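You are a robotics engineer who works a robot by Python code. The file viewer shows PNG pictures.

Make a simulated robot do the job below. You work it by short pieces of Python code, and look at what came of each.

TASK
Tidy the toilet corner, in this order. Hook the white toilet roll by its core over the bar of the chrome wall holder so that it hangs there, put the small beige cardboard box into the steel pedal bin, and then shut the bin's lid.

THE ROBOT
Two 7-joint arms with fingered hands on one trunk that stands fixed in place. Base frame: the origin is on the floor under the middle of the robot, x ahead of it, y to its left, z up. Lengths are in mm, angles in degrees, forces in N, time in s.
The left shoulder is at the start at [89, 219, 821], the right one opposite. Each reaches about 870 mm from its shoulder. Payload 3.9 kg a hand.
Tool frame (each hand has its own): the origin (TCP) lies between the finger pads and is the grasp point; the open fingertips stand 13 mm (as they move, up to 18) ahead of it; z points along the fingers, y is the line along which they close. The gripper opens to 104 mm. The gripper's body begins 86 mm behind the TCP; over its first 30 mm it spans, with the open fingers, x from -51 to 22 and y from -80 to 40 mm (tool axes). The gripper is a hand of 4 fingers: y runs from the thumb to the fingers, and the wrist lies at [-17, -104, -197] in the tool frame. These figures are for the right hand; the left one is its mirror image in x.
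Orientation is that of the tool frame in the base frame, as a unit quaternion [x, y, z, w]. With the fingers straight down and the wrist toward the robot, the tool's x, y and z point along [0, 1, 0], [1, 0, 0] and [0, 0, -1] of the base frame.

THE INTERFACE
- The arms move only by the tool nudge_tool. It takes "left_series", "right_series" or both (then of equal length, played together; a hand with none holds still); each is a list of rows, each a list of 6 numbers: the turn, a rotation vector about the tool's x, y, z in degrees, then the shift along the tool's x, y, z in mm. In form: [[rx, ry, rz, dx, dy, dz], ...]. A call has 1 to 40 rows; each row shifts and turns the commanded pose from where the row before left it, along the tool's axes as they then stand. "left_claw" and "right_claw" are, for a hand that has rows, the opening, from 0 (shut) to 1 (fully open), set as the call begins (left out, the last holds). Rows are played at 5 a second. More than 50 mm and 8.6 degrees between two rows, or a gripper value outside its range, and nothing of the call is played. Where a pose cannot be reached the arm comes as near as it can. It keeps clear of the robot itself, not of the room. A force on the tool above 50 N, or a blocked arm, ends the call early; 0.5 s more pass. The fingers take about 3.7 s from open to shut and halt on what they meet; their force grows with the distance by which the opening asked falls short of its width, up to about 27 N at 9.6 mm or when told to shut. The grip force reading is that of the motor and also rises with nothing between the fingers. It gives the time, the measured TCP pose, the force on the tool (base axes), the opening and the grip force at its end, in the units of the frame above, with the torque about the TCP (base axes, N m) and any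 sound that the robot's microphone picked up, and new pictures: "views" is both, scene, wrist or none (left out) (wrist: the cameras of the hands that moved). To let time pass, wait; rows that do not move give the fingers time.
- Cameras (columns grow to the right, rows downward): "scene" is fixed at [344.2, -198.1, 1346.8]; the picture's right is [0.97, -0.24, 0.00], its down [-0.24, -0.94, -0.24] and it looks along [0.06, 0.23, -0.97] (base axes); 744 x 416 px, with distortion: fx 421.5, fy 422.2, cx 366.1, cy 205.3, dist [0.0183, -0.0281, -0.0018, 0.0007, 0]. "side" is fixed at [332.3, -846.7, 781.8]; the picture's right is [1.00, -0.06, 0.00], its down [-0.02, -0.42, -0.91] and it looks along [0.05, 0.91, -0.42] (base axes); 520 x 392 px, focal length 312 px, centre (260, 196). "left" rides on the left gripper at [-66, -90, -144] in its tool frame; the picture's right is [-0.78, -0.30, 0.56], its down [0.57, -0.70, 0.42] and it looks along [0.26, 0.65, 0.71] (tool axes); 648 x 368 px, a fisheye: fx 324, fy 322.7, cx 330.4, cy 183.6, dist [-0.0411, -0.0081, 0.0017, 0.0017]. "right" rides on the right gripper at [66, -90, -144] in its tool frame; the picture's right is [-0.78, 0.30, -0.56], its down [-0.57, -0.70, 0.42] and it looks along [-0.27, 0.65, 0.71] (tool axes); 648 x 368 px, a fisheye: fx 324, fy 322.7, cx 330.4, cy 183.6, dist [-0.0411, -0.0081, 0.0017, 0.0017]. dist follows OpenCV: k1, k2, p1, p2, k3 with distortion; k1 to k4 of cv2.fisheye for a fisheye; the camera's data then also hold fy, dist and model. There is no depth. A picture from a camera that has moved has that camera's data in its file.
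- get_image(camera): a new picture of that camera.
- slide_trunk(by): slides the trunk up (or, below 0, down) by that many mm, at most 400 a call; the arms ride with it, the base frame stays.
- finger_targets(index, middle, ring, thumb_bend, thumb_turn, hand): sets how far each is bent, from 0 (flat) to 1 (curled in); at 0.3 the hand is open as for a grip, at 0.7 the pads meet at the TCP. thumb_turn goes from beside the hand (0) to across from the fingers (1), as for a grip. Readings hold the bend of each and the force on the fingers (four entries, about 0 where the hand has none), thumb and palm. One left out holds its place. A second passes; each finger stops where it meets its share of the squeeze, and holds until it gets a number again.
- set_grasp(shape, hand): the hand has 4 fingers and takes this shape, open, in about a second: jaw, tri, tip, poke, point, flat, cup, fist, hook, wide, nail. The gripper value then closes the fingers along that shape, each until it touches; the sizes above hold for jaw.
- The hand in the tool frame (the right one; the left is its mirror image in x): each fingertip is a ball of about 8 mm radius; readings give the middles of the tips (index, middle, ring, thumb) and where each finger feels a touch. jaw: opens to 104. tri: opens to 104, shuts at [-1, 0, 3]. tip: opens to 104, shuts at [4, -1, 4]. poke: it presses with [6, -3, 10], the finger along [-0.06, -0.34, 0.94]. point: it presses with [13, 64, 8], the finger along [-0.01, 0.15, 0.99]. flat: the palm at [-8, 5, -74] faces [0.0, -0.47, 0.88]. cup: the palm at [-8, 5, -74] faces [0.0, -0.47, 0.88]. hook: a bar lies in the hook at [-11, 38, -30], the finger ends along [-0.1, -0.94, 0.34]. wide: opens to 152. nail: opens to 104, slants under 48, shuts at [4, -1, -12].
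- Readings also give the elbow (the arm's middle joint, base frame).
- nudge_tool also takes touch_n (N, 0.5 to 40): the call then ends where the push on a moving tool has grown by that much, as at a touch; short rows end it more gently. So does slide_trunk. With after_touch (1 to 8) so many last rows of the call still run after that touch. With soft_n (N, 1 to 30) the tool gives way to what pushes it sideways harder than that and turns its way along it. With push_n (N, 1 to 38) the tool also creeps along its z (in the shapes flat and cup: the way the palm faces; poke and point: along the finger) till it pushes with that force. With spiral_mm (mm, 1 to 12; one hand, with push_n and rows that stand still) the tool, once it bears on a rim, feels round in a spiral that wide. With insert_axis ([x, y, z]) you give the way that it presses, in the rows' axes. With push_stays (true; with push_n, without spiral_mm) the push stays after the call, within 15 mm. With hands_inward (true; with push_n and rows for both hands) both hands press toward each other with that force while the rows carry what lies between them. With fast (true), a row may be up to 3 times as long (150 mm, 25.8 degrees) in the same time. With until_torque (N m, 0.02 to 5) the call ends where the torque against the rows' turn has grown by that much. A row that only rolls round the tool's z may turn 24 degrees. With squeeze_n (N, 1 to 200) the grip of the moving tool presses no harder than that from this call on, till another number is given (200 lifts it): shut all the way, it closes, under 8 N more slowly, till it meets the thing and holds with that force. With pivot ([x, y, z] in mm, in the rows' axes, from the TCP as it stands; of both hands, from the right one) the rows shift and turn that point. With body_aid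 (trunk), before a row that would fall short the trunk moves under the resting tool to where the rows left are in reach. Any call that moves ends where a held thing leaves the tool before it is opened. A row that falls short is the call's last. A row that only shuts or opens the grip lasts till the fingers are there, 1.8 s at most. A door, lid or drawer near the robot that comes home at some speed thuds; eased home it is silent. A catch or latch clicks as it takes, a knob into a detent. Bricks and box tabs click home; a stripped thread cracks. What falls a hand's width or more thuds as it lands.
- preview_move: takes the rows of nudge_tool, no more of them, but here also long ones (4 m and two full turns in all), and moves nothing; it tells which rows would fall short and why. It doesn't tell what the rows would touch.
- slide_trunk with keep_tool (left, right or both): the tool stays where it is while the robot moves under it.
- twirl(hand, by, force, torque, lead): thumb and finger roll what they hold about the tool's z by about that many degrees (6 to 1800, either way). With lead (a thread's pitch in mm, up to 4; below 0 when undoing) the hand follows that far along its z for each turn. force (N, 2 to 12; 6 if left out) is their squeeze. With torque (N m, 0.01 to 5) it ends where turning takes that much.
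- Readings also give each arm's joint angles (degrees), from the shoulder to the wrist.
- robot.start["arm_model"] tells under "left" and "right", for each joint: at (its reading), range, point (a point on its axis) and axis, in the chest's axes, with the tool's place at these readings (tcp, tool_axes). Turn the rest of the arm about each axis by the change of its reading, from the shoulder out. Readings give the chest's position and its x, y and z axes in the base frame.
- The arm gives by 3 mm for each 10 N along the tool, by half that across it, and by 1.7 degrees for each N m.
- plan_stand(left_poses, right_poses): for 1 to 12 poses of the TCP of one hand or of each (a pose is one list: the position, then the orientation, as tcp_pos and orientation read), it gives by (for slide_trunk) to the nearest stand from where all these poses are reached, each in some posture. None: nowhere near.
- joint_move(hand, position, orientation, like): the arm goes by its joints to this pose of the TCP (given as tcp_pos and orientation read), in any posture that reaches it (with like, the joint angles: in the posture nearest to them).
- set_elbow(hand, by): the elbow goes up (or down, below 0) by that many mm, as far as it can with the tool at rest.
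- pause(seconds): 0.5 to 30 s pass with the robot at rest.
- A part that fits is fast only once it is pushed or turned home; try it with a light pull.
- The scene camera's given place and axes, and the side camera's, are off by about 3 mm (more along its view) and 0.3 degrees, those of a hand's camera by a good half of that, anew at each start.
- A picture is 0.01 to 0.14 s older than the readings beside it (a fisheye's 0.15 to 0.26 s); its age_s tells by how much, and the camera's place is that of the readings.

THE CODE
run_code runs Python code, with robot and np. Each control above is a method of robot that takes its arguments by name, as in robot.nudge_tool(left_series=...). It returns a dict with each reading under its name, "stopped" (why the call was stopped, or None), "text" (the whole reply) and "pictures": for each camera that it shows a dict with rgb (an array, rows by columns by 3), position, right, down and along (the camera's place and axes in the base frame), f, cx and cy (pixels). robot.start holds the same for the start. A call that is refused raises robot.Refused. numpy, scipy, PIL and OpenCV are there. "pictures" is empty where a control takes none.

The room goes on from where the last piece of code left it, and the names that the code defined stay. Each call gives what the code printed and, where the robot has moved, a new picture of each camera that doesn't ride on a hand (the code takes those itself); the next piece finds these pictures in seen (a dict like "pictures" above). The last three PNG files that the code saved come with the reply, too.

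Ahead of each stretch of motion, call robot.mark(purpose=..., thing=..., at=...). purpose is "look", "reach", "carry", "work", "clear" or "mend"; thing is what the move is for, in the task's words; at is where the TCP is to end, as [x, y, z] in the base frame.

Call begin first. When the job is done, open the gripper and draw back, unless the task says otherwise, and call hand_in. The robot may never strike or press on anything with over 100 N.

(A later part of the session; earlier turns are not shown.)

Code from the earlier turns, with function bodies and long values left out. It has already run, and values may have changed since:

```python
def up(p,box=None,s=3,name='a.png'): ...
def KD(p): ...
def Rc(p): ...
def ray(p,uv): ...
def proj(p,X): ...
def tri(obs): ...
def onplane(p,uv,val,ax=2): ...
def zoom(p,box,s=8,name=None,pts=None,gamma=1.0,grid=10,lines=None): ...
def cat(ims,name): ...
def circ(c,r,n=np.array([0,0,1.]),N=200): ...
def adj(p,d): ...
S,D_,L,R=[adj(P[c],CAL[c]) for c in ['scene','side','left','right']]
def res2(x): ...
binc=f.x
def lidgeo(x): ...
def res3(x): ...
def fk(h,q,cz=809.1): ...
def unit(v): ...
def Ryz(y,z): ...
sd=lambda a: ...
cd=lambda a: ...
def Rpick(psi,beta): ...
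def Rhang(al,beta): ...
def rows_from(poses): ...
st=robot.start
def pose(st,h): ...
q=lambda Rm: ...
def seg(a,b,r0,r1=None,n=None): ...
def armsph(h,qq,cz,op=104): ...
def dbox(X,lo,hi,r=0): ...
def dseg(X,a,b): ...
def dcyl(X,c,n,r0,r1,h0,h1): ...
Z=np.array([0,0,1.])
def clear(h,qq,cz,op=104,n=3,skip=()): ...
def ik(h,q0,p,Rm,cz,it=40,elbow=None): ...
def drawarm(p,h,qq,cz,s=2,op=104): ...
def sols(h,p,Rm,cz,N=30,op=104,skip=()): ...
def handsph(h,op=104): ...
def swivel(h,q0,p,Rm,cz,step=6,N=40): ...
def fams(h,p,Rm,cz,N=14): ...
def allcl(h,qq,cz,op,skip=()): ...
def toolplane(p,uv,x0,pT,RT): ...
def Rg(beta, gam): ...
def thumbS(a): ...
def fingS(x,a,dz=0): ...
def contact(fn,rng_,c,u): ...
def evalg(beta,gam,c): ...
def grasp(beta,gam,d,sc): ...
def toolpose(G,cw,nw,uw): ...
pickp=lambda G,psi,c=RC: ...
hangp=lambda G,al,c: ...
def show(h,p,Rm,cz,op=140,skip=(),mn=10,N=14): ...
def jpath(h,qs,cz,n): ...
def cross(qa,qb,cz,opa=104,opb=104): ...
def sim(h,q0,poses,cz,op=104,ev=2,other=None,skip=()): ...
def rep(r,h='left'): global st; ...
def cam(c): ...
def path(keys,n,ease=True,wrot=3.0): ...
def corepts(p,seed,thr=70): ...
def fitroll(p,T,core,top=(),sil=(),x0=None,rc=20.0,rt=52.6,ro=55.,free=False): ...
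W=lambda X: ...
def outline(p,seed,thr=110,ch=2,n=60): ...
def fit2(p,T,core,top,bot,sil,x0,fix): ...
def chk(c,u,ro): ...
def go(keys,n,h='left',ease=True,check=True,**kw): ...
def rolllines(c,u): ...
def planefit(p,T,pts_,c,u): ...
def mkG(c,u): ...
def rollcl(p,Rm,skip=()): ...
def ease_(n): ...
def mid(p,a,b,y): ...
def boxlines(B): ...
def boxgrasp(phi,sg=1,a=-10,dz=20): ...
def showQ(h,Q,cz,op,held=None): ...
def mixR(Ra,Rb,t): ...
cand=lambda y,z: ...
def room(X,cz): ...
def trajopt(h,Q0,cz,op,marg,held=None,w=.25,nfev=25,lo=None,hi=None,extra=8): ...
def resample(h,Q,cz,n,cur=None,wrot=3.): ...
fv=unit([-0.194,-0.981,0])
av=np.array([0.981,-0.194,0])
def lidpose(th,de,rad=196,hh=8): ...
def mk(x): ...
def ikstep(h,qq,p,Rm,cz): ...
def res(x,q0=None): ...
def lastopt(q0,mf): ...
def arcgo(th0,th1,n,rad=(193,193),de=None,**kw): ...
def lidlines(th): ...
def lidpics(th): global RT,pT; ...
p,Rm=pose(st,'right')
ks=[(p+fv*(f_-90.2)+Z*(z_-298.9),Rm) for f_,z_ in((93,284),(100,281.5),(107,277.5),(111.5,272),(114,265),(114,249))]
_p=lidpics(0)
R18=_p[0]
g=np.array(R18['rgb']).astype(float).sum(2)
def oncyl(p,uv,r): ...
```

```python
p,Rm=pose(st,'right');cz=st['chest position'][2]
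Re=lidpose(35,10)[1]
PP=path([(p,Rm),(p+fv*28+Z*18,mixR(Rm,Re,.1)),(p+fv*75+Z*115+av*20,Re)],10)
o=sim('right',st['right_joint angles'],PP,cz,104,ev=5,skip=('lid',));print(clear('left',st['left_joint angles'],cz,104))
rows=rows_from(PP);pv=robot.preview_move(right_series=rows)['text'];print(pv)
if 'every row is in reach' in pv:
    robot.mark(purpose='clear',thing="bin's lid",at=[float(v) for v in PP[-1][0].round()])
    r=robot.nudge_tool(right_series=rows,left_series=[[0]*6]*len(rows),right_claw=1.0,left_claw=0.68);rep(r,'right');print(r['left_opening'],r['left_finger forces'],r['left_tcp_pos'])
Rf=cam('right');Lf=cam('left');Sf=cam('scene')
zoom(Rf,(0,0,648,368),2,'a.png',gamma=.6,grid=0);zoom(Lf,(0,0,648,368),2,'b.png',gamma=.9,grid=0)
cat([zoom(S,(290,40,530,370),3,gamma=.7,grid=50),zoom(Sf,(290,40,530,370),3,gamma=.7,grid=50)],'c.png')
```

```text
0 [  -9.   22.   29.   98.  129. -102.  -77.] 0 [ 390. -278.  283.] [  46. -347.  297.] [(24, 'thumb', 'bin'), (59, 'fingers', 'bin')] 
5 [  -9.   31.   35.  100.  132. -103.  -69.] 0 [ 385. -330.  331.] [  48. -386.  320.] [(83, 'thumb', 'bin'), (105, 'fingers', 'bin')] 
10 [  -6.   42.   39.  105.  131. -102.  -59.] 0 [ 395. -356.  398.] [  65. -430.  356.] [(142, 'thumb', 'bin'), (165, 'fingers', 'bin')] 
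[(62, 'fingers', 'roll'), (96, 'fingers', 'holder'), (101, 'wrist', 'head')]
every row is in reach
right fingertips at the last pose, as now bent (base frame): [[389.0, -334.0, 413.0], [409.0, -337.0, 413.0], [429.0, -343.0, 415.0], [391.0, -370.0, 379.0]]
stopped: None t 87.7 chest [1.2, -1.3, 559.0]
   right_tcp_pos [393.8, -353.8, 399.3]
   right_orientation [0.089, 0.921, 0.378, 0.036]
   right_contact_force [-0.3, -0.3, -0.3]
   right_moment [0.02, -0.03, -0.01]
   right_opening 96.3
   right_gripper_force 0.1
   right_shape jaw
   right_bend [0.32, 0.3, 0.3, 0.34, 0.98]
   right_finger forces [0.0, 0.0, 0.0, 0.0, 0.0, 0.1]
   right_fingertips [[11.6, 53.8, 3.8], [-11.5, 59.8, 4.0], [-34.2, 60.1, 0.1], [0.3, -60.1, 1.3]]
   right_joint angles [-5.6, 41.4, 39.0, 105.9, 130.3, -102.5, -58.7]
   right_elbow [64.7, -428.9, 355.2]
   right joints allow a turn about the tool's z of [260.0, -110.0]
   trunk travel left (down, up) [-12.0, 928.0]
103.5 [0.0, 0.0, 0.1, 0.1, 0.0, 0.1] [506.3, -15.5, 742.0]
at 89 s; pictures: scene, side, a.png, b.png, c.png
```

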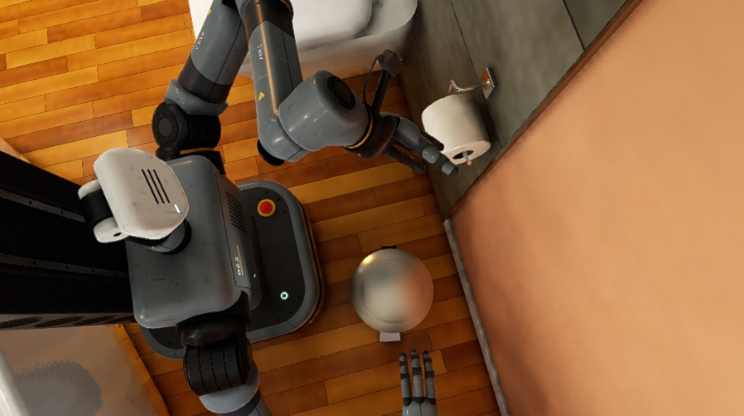

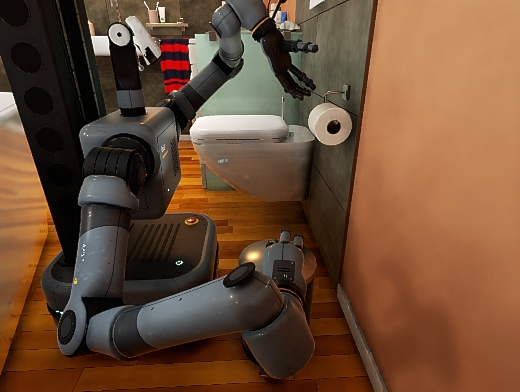

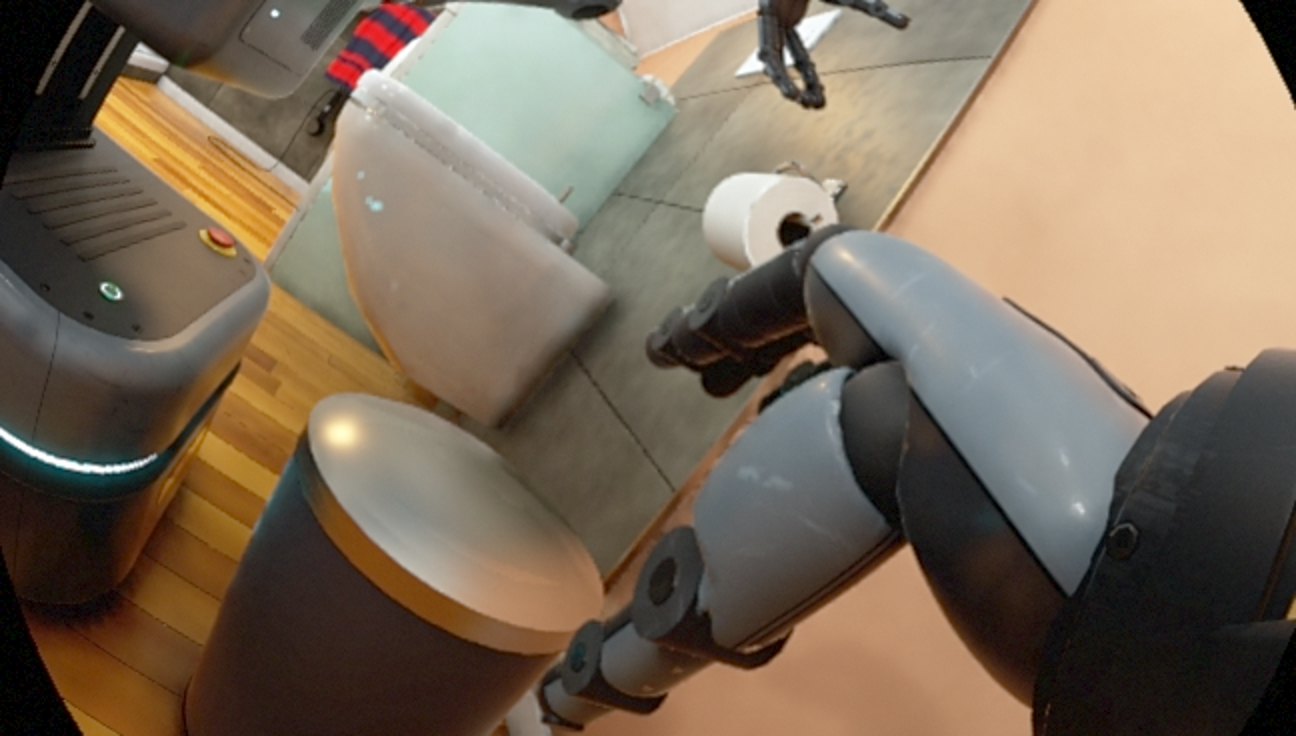

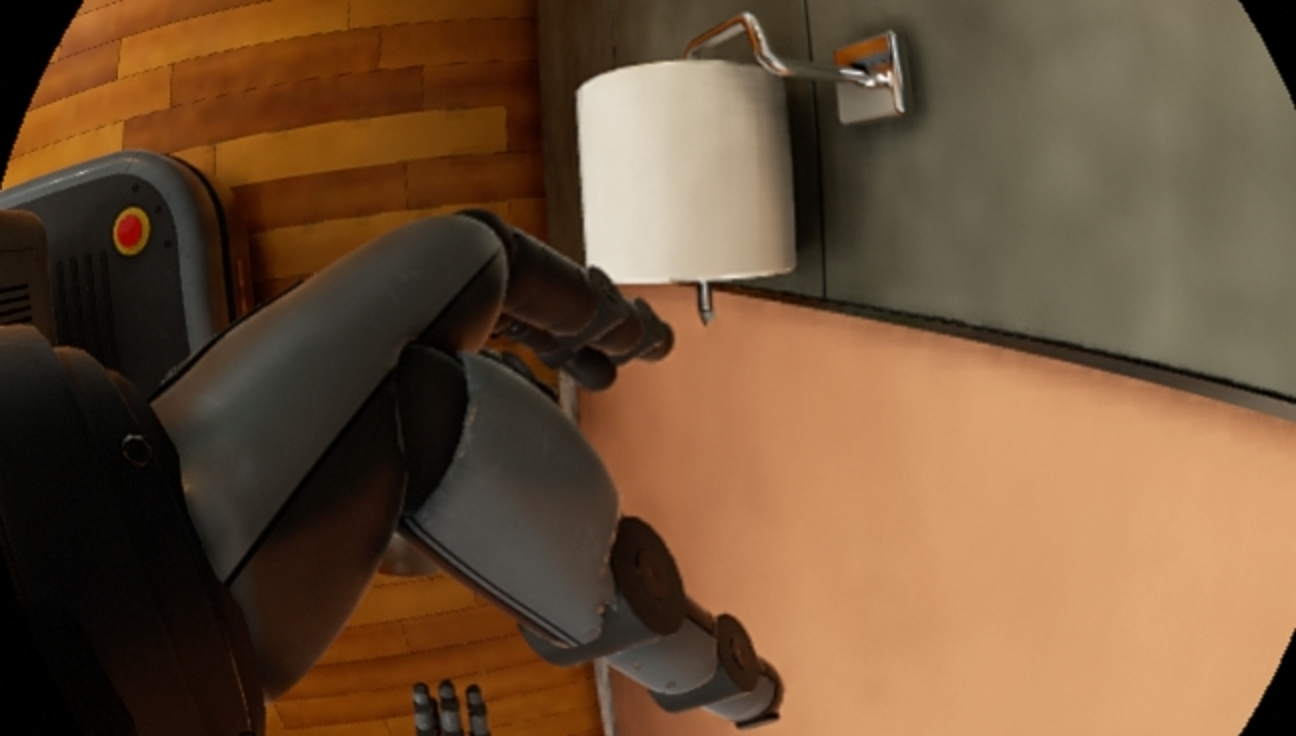

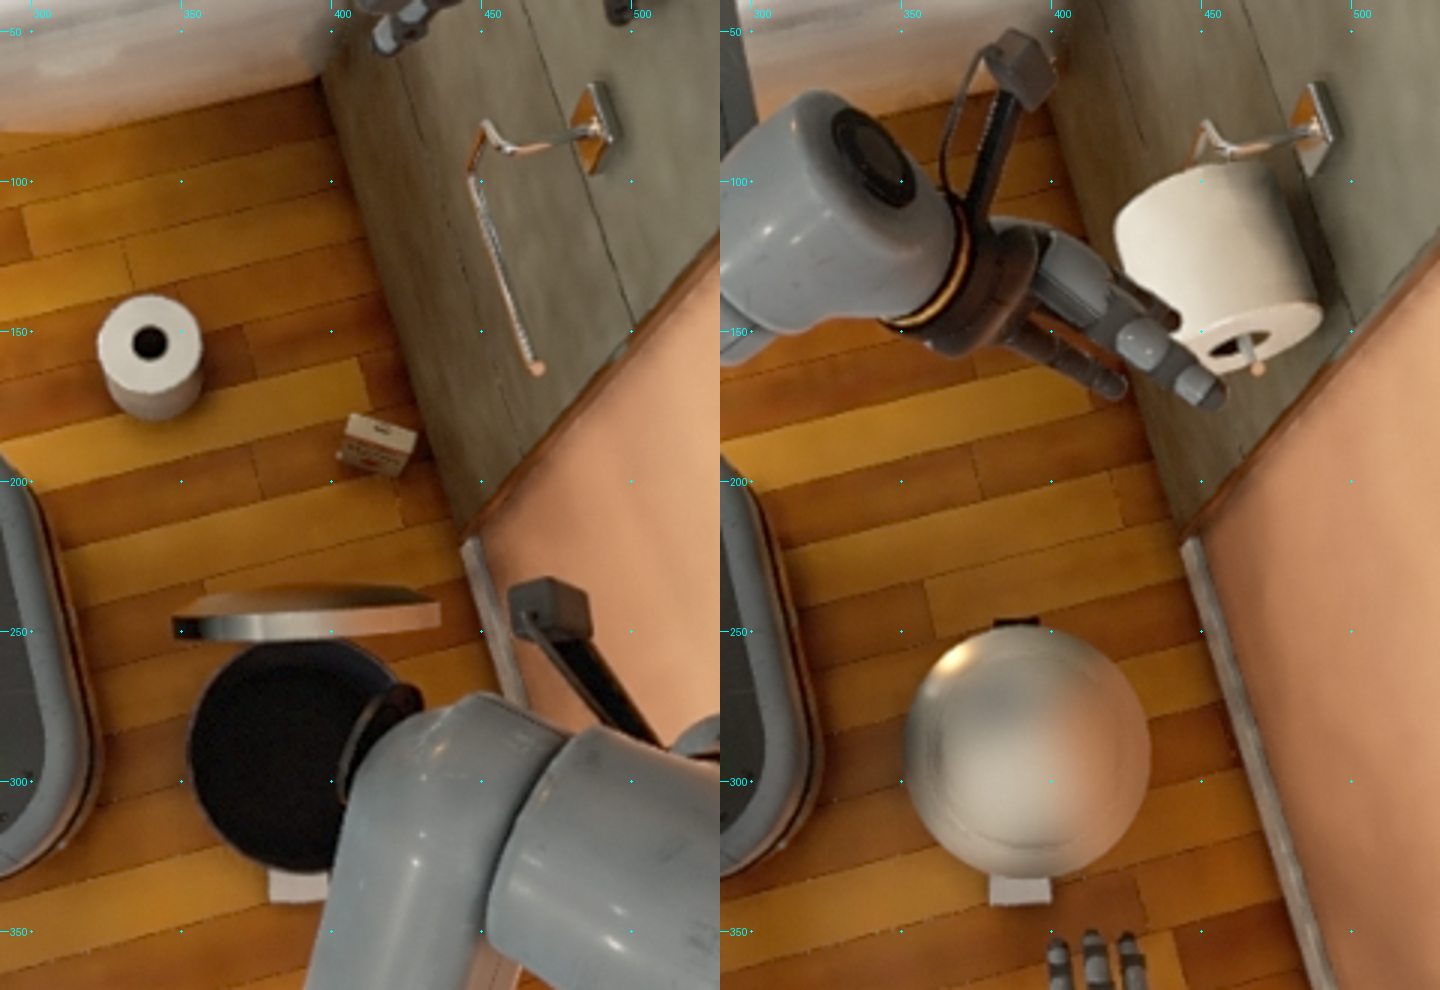

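Request:
hand_in()

```text
Handed in.
```

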